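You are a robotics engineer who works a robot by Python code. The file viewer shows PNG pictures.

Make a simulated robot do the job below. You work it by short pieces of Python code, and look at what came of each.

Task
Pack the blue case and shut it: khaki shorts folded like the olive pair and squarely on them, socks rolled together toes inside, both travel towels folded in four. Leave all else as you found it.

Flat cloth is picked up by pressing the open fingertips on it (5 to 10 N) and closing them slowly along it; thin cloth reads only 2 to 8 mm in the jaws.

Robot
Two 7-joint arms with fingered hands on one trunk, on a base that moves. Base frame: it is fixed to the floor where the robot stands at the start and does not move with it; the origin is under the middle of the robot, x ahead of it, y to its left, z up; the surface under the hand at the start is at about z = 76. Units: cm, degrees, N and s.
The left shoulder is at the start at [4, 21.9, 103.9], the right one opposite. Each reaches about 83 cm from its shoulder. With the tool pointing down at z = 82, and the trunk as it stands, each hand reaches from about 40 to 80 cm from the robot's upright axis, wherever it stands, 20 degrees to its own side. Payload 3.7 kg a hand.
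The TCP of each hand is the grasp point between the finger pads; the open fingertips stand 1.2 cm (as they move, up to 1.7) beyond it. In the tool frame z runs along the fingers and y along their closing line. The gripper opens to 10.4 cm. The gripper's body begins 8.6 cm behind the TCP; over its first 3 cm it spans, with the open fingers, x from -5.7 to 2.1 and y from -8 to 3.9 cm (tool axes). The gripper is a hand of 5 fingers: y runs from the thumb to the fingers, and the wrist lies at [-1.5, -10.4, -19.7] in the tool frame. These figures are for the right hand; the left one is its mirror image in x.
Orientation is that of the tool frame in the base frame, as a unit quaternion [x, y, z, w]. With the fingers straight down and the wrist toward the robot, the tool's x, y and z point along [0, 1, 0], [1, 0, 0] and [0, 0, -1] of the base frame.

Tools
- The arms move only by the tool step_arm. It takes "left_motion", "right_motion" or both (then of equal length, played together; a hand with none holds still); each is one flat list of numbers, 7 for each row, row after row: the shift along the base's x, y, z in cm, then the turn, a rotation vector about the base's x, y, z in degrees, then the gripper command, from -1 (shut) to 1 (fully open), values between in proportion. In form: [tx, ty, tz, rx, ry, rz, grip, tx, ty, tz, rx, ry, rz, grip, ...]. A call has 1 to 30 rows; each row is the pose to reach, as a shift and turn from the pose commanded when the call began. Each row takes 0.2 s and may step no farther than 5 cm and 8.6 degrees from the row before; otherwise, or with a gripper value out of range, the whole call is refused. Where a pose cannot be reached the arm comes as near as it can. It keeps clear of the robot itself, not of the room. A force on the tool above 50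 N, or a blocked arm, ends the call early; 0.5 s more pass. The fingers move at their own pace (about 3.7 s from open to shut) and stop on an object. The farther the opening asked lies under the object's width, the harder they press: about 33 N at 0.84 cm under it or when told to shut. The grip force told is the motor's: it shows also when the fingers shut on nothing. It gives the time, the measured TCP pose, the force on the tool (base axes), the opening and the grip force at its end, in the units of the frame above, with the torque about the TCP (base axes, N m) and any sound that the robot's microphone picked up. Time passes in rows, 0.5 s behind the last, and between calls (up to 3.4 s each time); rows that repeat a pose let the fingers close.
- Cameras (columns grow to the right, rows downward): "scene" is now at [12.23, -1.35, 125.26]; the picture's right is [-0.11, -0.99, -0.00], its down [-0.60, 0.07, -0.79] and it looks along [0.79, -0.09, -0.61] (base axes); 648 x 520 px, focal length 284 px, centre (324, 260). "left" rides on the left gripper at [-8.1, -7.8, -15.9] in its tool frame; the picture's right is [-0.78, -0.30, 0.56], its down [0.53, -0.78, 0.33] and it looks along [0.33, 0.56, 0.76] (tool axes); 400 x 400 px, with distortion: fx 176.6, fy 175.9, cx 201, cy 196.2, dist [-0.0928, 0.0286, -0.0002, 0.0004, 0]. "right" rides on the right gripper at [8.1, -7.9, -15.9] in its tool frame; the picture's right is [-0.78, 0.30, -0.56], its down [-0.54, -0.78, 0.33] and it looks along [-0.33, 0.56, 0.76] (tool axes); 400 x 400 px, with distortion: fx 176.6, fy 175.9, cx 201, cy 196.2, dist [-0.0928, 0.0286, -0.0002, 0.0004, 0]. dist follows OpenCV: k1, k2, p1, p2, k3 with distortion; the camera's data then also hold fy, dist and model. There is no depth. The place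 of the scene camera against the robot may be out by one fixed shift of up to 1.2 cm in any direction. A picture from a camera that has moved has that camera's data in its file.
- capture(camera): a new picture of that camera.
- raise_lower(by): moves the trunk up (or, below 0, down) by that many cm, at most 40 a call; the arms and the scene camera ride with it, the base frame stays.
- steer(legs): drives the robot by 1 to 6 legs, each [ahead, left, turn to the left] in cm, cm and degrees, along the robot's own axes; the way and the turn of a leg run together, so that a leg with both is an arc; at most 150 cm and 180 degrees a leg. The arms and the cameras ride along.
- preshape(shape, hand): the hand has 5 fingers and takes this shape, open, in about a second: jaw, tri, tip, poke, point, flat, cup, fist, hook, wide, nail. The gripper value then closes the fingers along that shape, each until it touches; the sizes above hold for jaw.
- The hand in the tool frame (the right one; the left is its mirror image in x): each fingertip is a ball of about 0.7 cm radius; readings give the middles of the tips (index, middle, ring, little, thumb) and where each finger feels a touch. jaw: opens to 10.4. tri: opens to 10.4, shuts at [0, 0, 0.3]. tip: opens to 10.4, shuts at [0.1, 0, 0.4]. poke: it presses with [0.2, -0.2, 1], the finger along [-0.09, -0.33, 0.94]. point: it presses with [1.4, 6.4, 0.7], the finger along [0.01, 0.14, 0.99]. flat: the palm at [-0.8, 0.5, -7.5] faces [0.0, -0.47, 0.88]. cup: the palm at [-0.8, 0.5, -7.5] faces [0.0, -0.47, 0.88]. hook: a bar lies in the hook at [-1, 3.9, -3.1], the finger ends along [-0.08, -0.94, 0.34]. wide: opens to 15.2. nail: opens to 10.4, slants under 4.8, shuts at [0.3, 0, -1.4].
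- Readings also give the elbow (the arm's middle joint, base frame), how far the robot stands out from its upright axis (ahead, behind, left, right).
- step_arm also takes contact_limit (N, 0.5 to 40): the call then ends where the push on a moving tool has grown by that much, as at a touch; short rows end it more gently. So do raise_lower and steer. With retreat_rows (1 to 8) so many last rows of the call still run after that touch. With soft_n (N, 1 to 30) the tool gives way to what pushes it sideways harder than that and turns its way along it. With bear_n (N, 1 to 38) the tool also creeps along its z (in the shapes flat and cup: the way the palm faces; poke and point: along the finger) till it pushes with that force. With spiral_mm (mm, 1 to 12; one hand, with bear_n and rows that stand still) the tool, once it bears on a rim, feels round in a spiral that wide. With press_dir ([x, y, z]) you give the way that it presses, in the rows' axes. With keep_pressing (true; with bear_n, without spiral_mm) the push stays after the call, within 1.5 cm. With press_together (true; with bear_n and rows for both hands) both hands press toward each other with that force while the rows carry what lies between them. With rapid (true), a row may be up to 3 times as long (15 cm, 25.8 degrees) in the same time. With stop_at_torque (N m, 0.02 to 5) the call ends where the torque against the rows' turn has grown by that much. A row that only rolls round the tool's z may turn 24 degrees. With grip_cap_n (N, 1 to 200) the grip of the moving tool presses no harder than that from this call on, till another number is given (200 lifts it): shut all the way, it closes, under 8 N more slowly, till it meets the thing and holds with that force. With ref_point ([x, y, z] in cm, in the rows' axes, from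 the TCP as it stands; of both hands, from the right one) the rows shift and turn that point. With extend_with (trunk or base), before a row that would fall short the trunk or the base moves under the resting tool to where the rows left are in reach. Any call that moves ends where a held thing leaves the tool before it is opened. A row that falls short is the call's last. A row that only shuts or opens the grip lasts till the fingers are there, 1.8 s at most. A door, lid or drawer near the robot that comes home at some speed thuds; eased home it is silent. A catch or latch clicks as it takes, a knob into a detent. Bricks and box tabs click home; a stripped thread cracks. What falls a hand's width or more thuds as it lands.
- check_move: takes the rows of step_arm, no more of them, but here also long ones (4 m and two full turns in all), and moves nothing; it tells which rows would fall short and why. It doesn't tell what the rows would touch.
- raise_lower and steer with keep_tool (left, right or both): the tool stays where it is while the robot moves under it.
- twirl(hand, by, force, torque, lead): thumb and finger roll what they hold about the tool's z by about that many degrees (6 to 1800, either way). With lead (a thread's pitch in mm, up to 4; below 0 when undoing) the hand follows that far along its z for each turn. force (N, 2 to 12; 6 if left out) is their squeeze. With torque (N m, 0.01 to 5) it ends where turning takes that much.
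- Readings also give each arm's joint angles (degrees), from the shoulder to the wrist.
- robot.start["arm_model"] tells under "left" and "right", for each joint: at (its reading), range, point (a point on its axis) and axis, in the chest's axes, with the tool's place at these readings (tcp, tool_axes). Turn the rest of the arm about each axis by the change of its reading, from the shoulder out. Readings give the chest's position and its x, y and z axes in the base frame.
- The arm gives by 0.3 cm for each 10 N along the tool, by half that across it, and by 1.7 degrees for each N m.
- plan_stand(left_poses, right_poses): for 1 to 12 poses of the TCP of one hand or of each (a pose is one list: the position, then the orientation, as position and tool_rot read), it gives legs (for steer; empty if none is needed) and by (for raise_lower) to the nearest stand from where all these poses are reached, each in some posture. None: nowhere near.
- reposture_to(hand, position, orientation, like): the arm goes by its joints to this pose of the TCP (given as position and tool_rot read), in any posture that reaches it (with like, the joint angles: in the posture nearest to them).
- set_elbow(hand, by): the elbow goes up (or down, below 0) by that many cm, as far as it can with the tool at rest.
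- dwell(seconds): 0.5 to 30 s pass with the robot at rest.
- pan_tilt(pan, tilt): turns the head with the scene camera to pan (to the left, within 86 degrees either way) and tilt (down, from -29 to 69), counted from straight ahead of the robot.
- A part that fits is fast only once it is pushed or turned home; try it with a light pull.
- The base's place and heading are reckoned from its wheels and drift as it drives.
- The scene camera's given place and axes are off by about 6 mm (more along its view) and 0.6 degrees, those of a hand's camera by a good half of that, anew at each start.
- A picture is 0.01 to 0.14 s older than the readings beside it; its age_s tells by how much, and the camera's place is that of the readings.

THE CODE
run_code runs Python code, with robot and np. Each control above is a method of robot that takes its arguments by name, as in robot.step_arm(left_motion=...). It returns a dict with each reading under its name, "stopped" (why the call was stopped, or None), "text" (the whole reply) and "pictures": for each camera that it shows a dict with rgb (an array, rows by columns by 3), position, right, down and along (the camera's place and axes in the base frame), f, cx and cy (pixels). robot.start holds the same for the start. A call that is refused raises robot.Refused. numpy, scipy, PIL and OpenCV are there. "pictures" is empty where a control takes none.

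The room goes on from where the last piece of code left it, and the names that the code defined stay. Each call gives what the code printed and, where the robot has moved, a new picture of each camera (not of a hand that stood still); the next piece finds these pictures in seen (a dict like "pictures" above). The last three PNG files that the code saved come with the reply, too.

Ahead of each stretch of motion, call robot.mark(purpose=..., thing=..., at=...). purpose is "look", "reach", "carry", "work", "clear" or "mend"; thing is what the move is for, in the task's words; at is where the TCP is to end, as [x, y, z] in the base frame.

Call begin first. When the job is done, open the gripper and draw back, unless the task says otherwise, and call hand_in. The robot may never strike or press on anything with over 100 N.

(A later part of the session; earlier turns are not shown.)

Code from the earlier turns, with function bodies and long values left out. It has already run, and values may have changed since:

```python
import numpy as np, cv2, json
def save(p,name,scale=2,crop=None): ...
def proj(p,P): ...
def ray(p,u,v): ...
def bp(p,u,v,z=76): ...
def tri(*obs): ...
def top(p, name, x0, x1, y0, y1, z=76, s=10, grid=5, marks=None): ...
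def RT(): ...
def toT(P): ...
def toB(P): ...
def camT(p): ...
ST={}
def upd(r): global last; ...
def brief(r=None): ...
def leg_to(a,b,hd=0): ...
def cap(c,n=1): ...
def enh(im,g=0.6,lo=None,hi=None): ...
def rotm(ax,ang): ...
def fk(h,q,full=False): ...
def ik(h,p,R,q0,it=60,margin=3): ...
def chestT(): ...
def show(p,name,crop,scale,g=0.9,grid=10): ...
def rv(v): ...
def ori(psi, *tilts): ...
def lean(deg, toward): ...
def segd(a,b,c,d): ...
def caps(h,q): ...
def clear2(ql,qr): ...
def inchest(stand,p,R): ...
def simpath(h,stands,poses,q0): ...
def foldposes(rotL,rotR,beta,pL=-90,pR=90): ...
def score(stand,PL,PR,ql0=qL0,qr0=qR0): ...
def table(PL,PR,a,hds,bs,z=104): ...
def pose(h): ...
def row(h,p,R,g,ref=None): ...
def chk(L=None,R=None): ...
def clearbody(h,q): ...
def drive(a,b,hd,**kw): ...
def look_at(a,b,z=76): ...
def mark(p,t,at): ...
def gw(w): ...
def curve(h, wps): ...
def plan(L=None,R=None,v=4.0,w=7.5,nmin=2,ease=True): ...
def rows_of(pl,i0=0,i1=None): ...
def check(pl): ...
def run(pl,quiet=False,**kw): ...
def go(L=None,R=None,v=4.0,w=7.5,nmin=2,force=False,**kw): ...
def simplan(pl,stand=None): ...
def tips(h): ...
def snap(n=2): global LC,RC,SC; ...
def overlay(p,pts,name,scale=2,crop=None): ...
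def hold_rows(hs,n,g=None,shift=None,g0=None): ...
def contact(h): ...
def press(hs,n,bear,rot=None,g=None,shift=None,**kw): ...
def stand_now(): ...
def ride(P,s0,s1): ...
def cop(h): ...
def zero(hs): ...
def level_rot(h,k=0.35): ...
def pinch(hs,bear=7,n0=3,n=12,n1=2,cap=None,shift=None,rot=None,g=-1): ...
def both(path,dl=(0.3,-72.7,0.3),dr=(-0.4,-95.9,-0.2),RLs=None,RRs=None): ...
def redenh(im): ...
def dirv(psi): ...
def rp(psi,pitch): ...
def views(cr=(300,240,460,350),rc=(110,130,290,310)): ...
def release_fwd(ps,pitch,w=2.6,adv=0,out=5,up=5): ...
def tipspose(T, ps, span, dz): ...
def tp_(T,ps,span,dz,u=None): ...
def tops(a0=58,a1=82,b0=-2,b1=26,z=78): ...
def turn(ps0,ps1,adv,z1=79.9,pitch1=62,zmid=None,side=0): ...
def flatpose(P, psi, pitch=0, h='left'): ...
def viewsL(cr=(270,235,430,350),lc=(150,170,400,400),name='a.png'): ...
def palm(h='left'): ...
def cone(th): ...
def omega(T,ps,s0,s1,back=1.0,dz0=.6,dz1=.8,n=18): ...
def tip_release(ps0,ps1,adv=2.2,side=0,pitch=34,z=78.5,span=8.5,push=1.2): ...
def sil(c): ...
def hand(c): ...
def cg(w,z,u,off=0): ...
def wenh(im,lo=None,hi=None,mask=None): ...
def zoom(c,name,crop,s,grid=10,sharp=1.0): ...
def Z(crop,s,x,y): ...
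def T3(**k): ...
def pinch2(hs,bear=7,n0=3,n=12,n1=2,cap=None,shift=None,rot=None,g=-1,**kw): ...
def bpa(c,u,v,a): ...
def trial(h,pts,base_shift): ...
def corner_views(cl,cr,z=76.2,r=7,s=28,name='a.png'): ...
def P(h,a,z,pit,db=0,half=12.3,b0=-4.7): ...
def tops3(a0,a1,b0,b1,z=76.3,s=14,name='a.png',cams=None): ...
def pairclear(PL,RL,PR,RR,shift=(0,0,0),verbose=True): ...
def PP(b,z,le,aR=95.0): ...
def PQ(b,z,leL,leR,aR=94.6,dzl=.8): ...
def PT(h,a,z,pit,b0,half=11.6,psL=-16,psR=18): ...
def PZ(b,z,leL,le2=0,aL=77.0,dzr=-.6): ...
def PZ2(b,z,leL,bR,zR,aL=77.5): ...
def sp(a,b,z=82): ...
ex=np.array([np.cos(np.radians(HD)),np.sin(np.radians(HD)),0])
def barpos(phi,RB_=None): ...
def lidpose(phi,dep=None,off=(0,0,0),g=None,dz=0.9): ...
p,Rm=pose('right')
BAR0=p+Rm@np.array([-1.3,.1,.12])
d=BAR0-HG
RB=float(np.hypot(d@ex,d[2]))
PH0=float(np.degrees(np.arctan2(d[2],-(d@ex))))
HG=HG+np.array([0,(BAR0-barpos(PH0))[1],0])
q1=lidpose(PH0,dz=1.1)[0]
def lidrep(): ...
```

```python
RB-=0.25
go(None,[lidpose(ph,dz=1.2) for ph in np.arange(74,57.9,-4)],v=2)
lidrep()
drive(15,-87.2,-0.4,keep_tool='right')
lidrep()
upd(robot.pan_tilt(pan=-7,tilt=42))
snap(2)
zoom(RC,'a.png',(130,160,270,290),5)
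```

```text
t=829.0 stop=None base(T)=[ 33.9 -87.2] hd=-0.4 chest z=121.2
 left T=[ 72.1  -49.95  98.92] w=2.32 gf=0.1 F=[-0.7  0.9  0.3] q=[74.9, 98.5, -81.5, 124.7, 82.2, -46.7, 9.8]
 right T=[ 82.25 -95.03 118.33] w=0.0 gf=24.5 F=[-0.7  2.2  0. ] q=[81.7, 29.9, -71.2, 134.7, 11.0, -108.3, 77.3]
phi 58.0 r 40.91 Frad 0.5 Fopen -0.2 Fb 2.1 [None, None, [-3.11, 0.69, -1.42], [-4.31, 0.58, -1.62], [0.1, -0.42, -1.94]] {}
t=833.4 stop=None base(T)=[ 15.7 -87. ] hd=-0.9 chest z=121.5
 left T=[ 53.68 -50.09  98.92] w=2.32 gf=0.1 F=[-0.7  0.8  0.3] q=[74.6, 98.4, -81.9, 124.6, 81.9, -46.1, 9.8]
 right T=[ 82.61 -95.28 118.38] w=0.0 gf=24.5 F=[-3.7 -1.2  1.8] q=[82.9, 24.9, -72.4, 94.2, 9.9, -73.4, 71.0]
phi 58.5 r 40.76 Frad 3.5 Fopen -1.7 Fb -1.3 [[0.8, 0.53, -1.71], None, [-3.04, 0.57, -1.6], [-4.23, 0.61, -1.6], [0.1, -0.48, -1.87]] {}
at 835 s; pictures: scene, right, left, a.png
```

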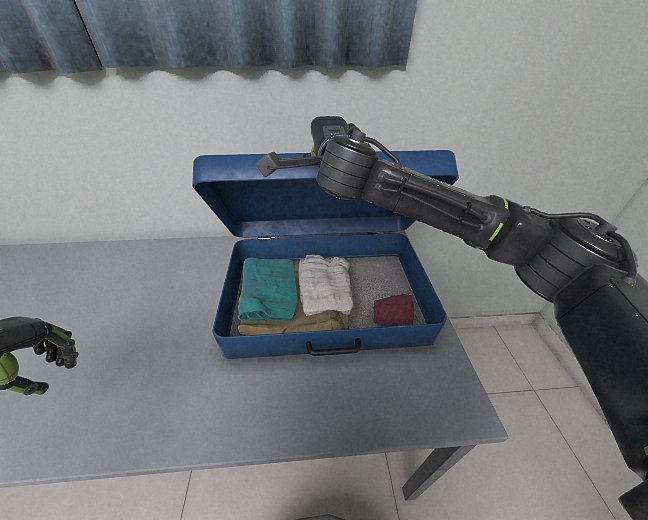

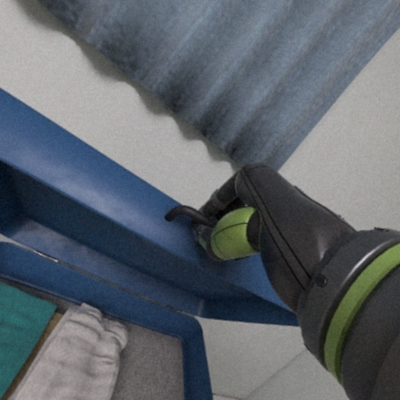

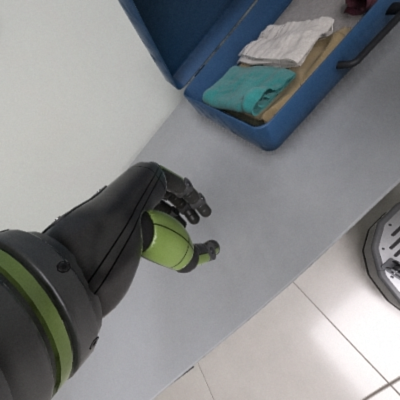

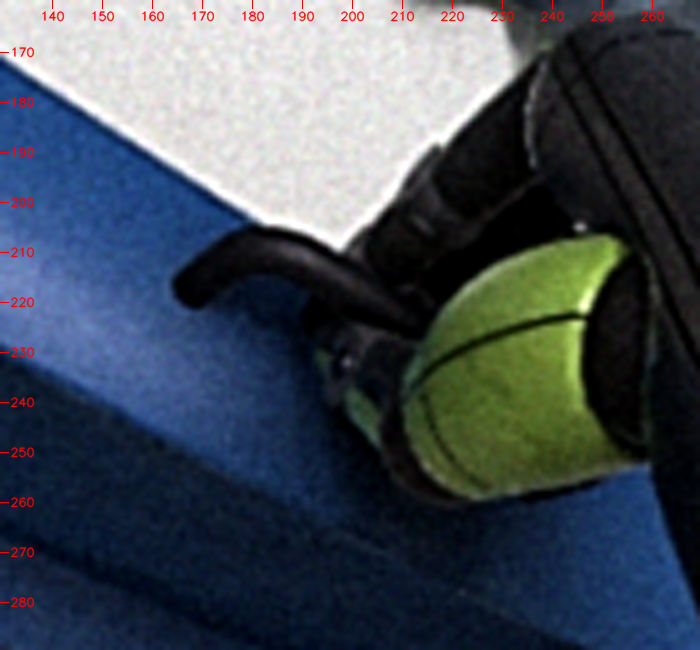

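```python
RB=41.0
mark('work','blue case, lid',lidpose(4,dz=1.2)[0])
go(None,[lidpose(ph,dz=1.2) for ph in np.arange(54,29.9,-4)],v=2)
lidrep()
F=toT(ST['right_force'])
if np.linalg.norm(F)<9:
    go(None,[lidpose(ph,dz=1.2) for ph in np.arange(27,11.9,-3)],v=1.8)
    lidrep()
snap(2)
zoom(RC,'a.png',(90,130,290,330),4)
zoom(SC,'b.png',(190,220,470,400),4)
```

```text
t=837.5 stop=None base(T)=[ 15.7 -87. ] hd=-0.9 chest z=121.4
 left T=[ 53.73 -50.05  98.91] w=2.32 gf=0.0 F=[-0.6  0.7  0. ] q=[74.7, 98.7, -81.8, 124.9, 81.9, -46.2, 9.9]
 right T=[ 68.79 -94.48 104.3 ] w=0.0 gf=24.9 F=[ 6.   2.1 -4.9] q=[62.7, 31.1, -89.0, 121.1, -26.8, -92.1, 89.4]
phi 30.2 r 40.82 Frad -7.7 Fopen -0.8 Fb 2.0 [[0.99, 0.62, -1.67], None, [-3.13, 0.65, -1.55], [-4.51, 0.79, -1.6], [-0.09, 0.04, -0.47]] {}
t=839.8 stop=None base(T)=[ 15.7 -87. ] hd=-0.9 chest z=121.4
 left T=[ 53.76 -50.06  98.93] w=2.32 gf=0.0 F=[-0.6  0.7  0. ] q=[74.7, 98.7, -81.8, 125.0, 81.9, -46.2, 9.9]
 right T=[ 64.28 -94.19  92.52] w=0.0 gf=25.0 F=[ 9.4  1.4 -3.7] q=[49.1, 28.2, -101.9, 109.5, -51.1, -95.1, 103.4]
phi 12.2 r 40.80 Frad -10.2 Fopen -1.3 Fb 1.3 [[0.87, 0.71, -1.8], None, [-2.91, 0.7, -1.69], [-4.48, 0.74, -1.68], [0.04, -0.24, -2.02]] {}
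at 840 s; pictures: scene, right, a.png, b.png
```

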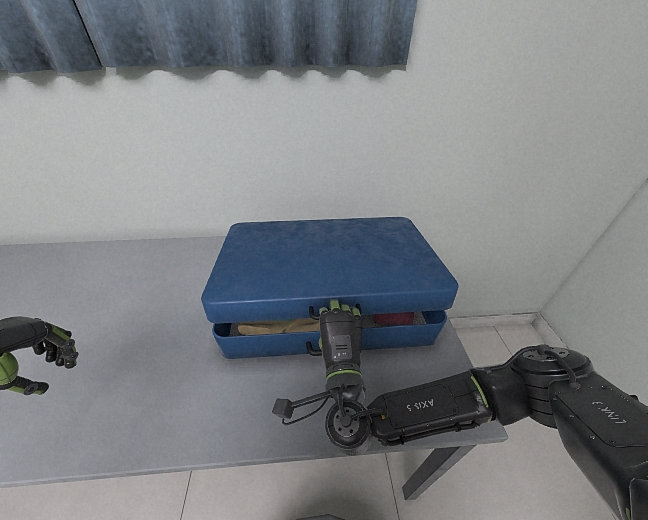

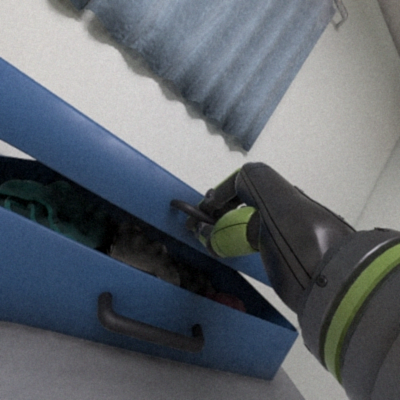

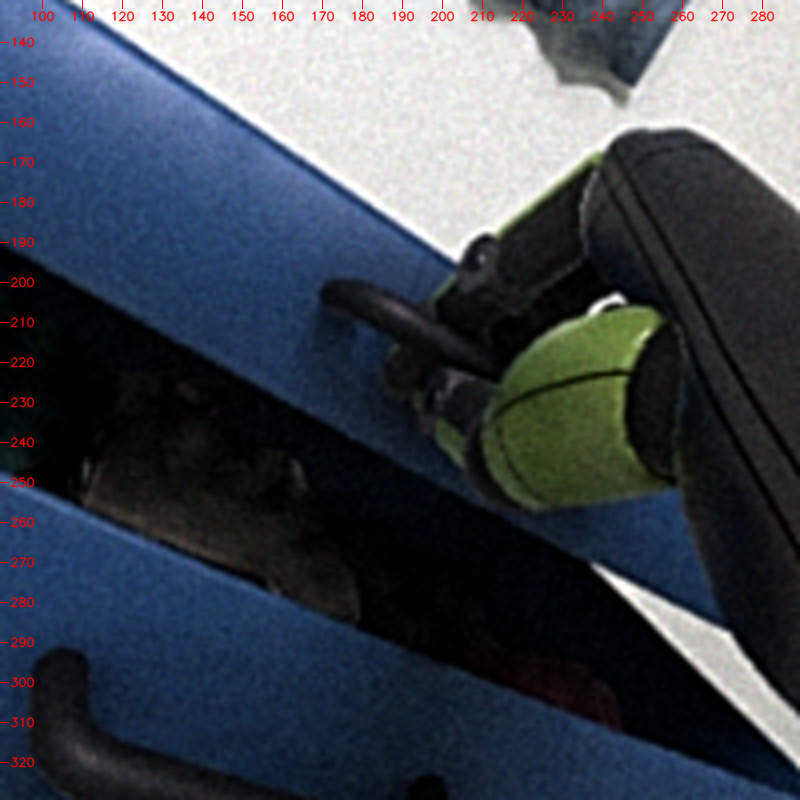

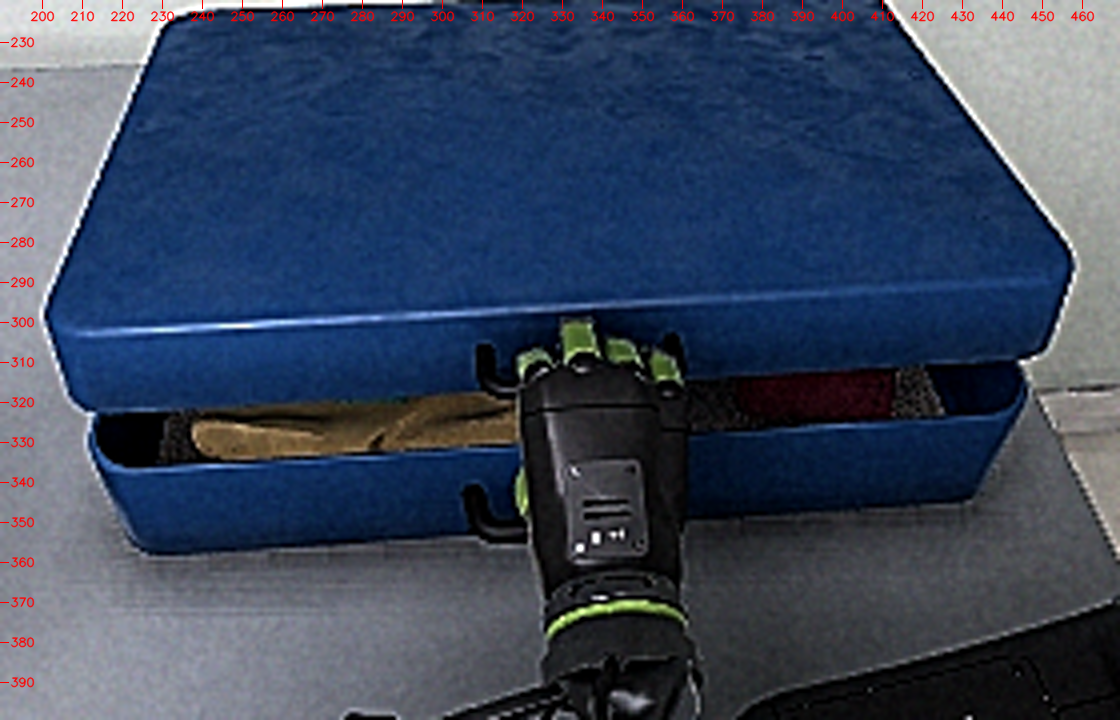

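```python
RB=40.45
go(None,[lidpose(10,dz=1.2)],v=1.0);lidrep()
r=go(None,[lidpose(ph,dz=1.2) for ph in (8,6,4,2,1)],v=0.6,contact_limit=12)
lidrep();print([l for l in r['text'].split('\n') if 'sound' in l or 'stop' in l or 'click' in l])
snap(3)
zoom(RC,'a.png',(0,130,330,400),3.2)
zoom(SC,'b.png',(190,220,470,400),4)
```

```text
t=840.7 stop=None base(T)=[ 15.7 -87. ] hd=-0.9 chest z=121.4
 left T=[ 53.7  -50.04  98.92] w=2.32 gf=0.0 F=[-0.7  0.8  0. ] q=[74.6, 98.5, -81.9, 124.8, 81.9, -46.2, 9.9]
 right T=[ 64.06 -94.15  90.93] w=0.0 gf=25.0 F=[ 3.4 -0.1 -2.2] q=[47.2, 27.2, -102.7, 105.9, -53.7, -94.9, 105.9]
phi 9.9 r 40.73 Frad -4.1 Fopen -1.2 Fb -0.2 [[0.97, 0.7, -1.93], None, [-3.1, 0.75, -1.7], [-4.51, 0.92, -1.85], [-0.02, -0.3, -2.05]] {}
t=843.2 stop=stopped in row 9 (right hand): the force on the tool changed by as much as was asked; the commanded pose now lies on the row's line, as far along as the tool got base(T)=[ 15.7 -87. ] hd=-0.9 chest z=121.4
 left T=[ 53.7  -50.05  98.92] w=2.32 gf=0.2 F=[-0.6  0.6  0. ] q=[74.7, 98.3, -81.8, 124.6, 81.9, -46.3, 9.9]
 right T=[ 63.66 -94.06  87.21] w=0.0 gf=24.8 F=[-0.1  0.2  1.6] q=[43.9, 24.9, -104.4, 98.0, -57.4, -94.6, 111.9]
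  ! right off by 2.6 cm 0.7 deg
phi 4.6 r 40.66 Frad -0.2 Fopen 1.9 Fb 0.1 [[0.92, 0.88, -1.99], [-1.24, 2.14, 0.1], [-2.91, 0.85, -1.89], [-4.58, 0.93, -1.85], [-0.08, -0.23, -2.09]] {}
["stopped in row 9 (right hand): the force on the tool changed by as much as was asked; the commanded pose now lies on the row's line, as far along as the tool got"]
at 843 s; pictures: scene, right, a.png, b.png
```

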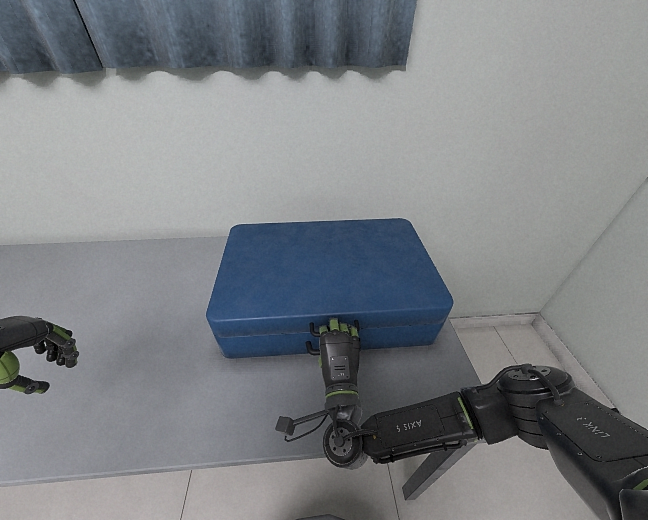

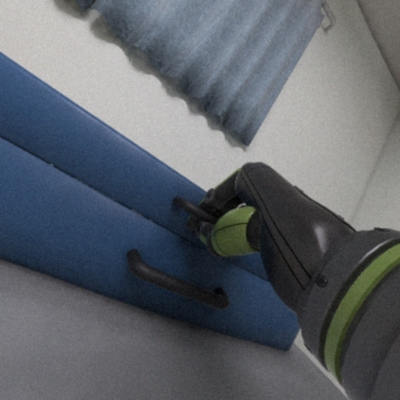

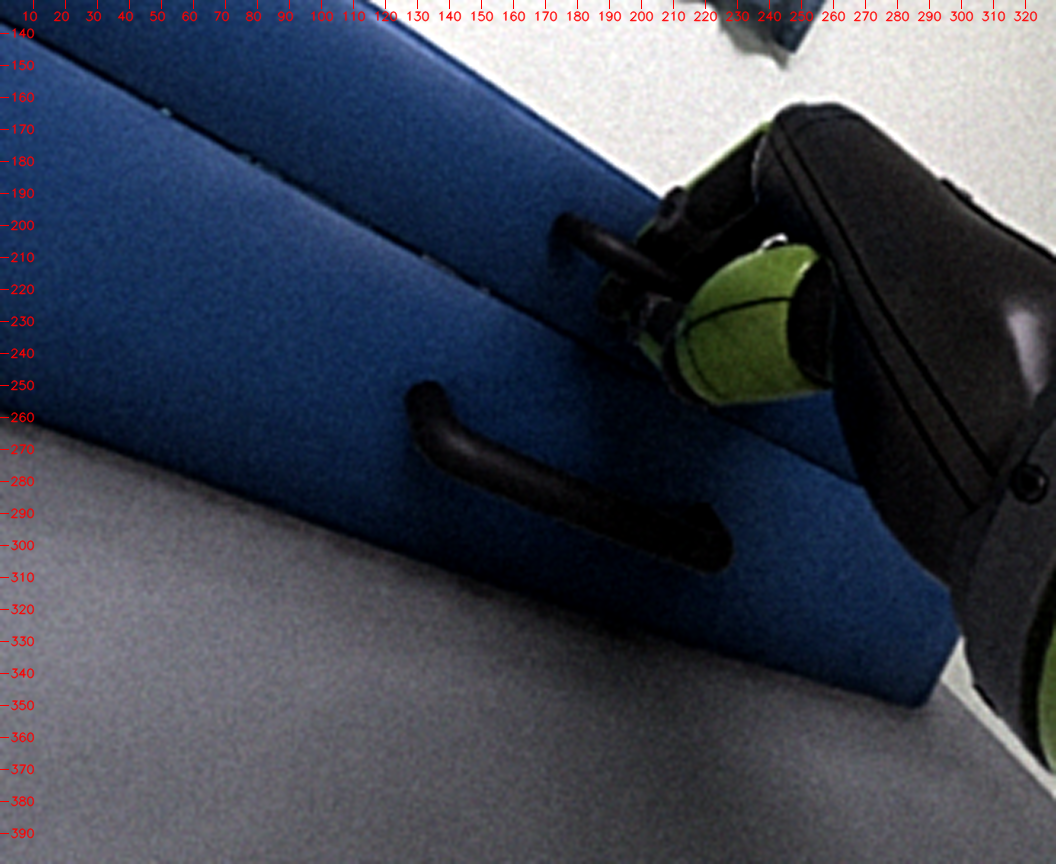

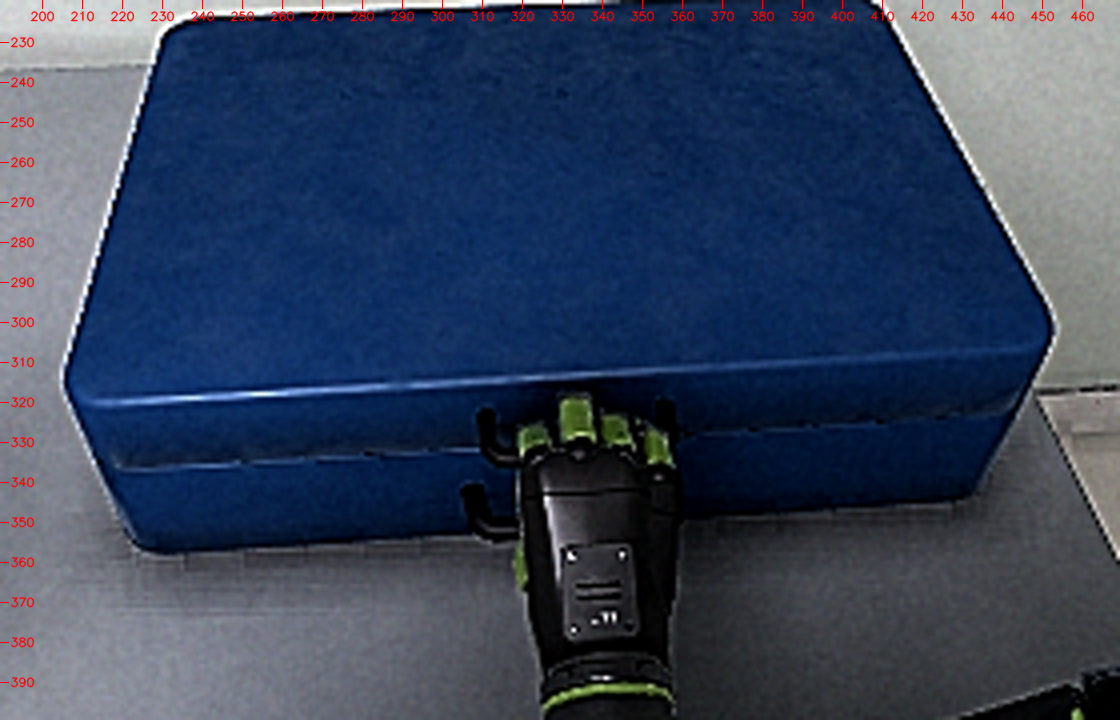

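```python
p,Rm=pose('right')
r=go(None,[(p+[0,0,-2.0],None,None)],v=0.3,contact_limit=28)
lidrep();print([l for l in r['text'].split('\n') if 'sound' in l or 'click' in l])
snap(3)
zoom(RC,'a.png',(0,130,330,400),3.2)
```

```text
t=845.5 stop=stopped in row 8 (right hand): the force on the tool changed by as much as was asked; the commanded pose now lies on the row's line, as far along as the tool got base(T)=[ 15.7 -87. ] hd=-0.9 chest z=121.4
 left T=[ 53.64 -50.03  98.95] w=2.32 gf=0.1 F=[-1.   0.9  0.2] q=[74.7, 98.3, -81.8, 124.6, 81.9, -46.4, 9.9]
 right T=[ 63.71 -94.02  87.  ] w=0.0 gf=25.1 F=[-0.3  1.4  5.8] q=[43.2, 24.9, -103.5, 97.5, -57.8, -94.0, 111.9]
  ! right off by 1.8 cm 0.2 deg
phi 4.3 r 40.59 Frad 0.4 Fopen 6.1 Fb 1.3 [[0.66, 0.91, -2.2], [-1.18, 2.22, 0.13], [-2.96, 0.98, -2.12], [-4.54, 1.11, -2.19], [0.0, -0.03, -2.16]] {}
[]
at 846 s; pictures: scene, a.png
```

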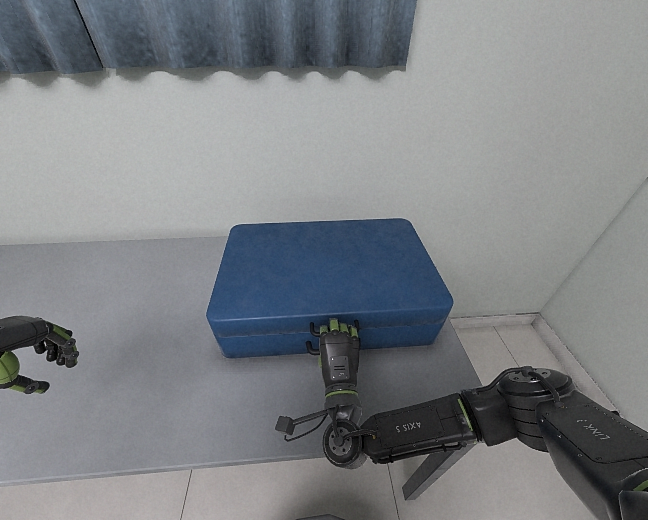

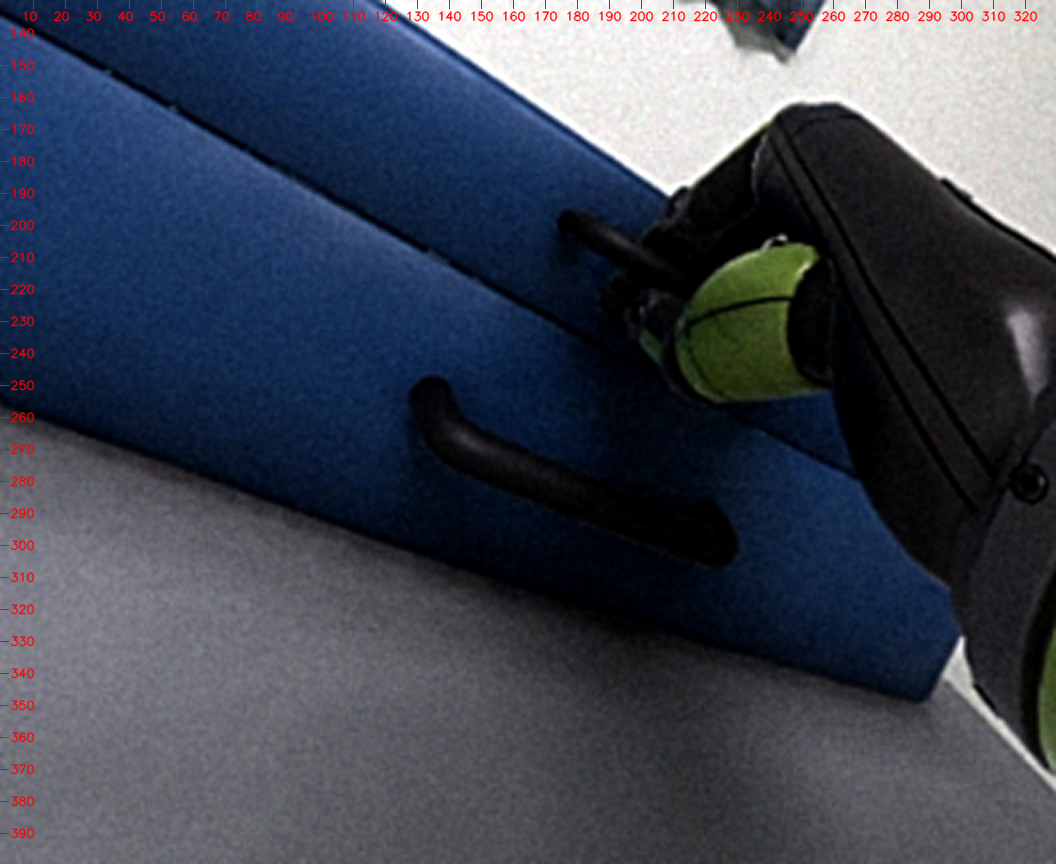

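```python
p,Rm=pose('right');z=Rm[:,2]
mark('clear','blue case',(55,-104,98))
p1=p+[0,0,.2]
R=[(p1-z*.7,None,-0.85,.15),(p1-z*1.0,None,gw(3.4),.45),(p1-z*5.5,None,gw(4.5),.7),((55,-104,98),rp(5,-35),gw(8),1.1)]
pl_,Rl=pose('left')
L=[(pl_,None,gw(8))]
pl=plan(L,R,nmin=14);print(check(pl))
r=run(pl)
print([l for l in r['text'].split('\n') if 'sound' in l])
snap(4)
zoom(SC,'a.png',(180,200,480,380),4)
zoom(LC,'b.png',(150,0,400,200),4)
```

```text
(15, 'right hand would fall short: row 14, 15 (row 14: joint 4 at its end (1 is at the shoulder); short by 0.4 cm and 1.0 degrees; the last pose is in reach with the trunk moved by -30.0 cm; with extend_with the robot looks for a place from which the rows are in reach)')
t=850.3 stop=None base(T)=[ 15.7 -87. ] hd=-0.9 chest z=121.4
 left T=[ 53.53 -50.02  99.  ] w=8.17 gf=0.0 F=[-0.7  0.8  0.2] q=[74.6, 98.7, -81.8, 124.7, 82.2, -46.2, 9.6]
 right T=[  55.47 -102.16   96.15] w=7.64 gf=0.0 F=[-0.5  0.2 -0.1] q=[51.7, 55.1, -97.7, 143.2, -30.1, -85.7, 93.7]
  ! right off by 2.7 cm 3.3 deg
[]
at 850 s; pictures: scene, right, left, a.png, b.png
```

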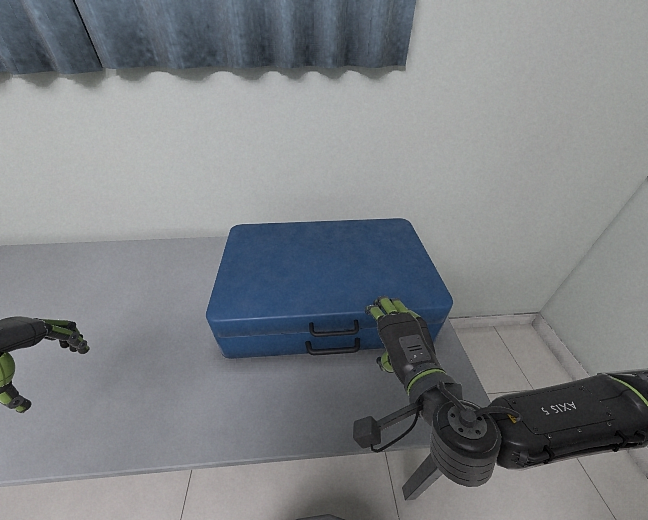

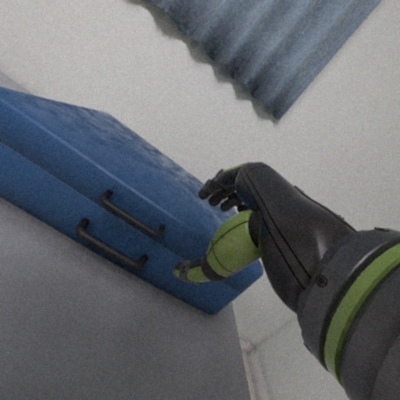

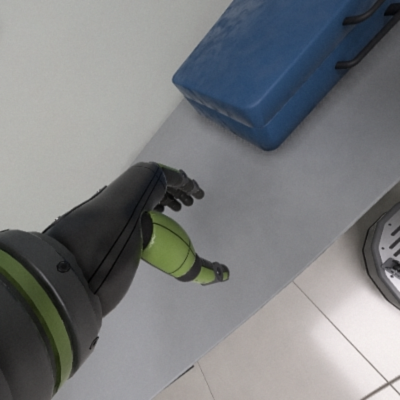

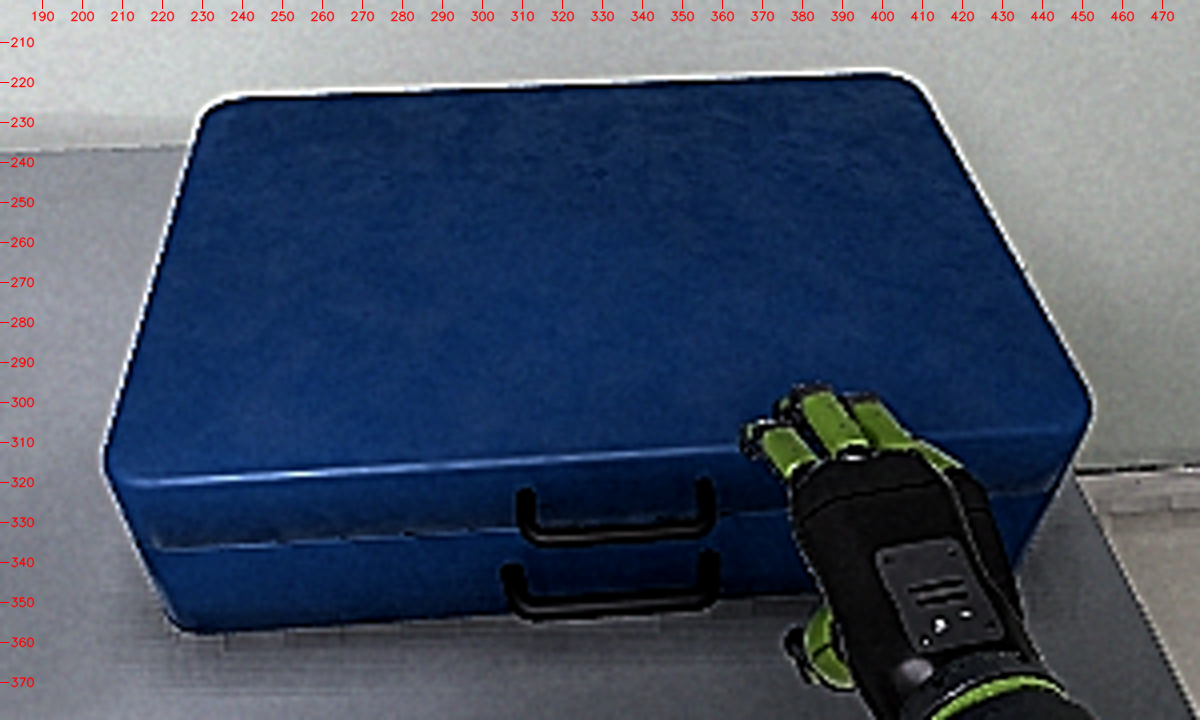

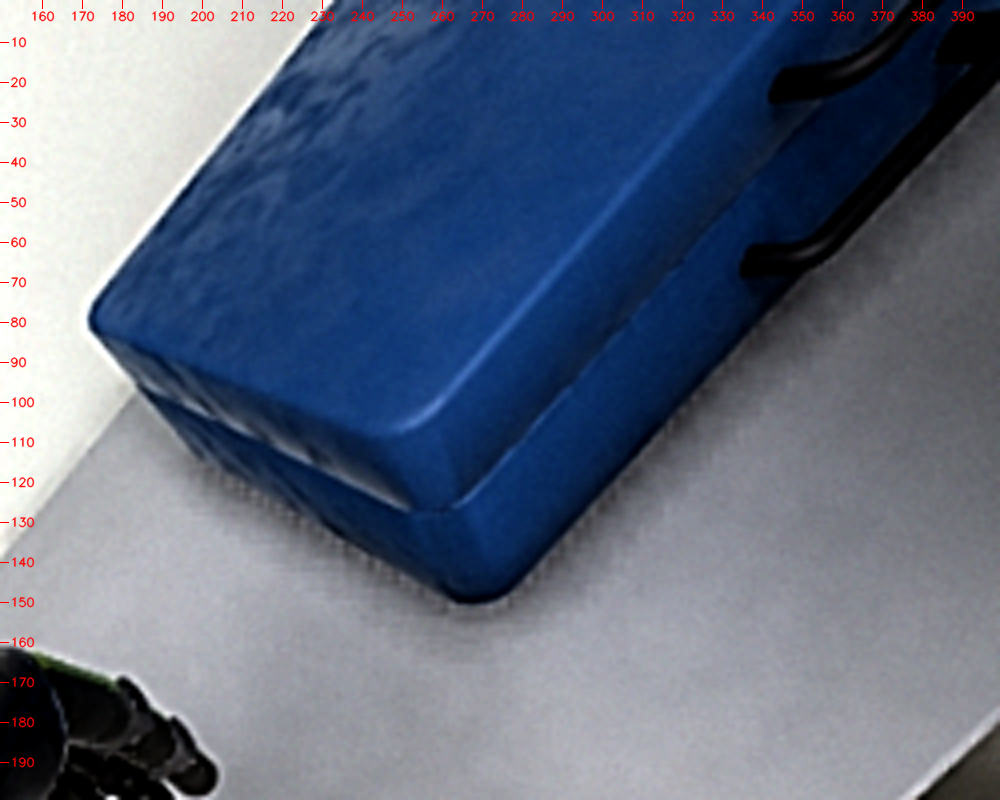

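```python
mark('clear','blue case',(45,-102,96))
drive(6,-87,-0.9)
snap(2)
```

```text
t=852.1 stop=None base(T)=[  5.8 -87.3] hd=-1.0 chest z=121.4
 left T=[ 43.71 -50.05  99.03] w=8.17 gf=0.1 F=[-0.7  0.7  0.1] q=[74.6, 98.7, -81.8, 124.7, 82.2, -46.2, 9.5]
 right T=[  45.57 -102.25   96.2 ] w=7.64 gf=0.0 F=[-0.6  0.1  0.1] q=[51.6, 55.2, -97.8, 143.2, -30.4, -85.8, 93.6]
at 852 s; pictures: scene, right, left
```

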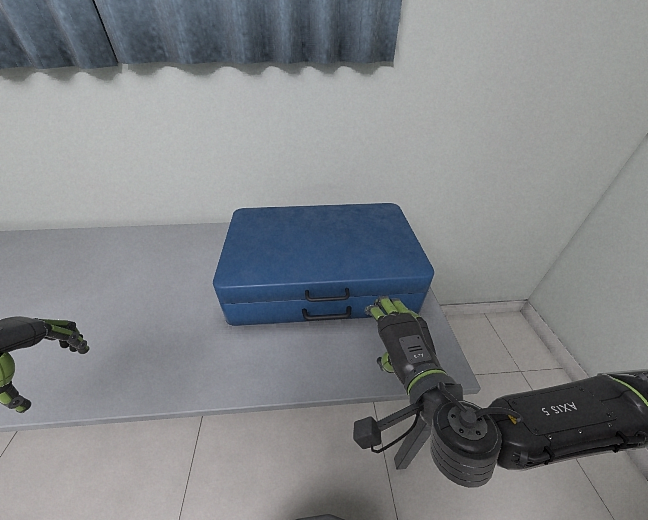

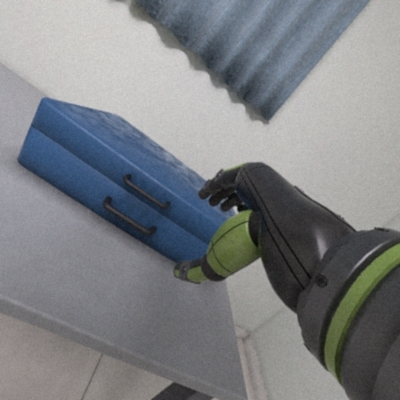

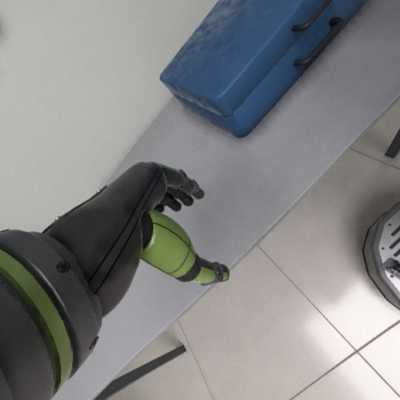

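Request:
hand_in()

```text
Handed in.
```

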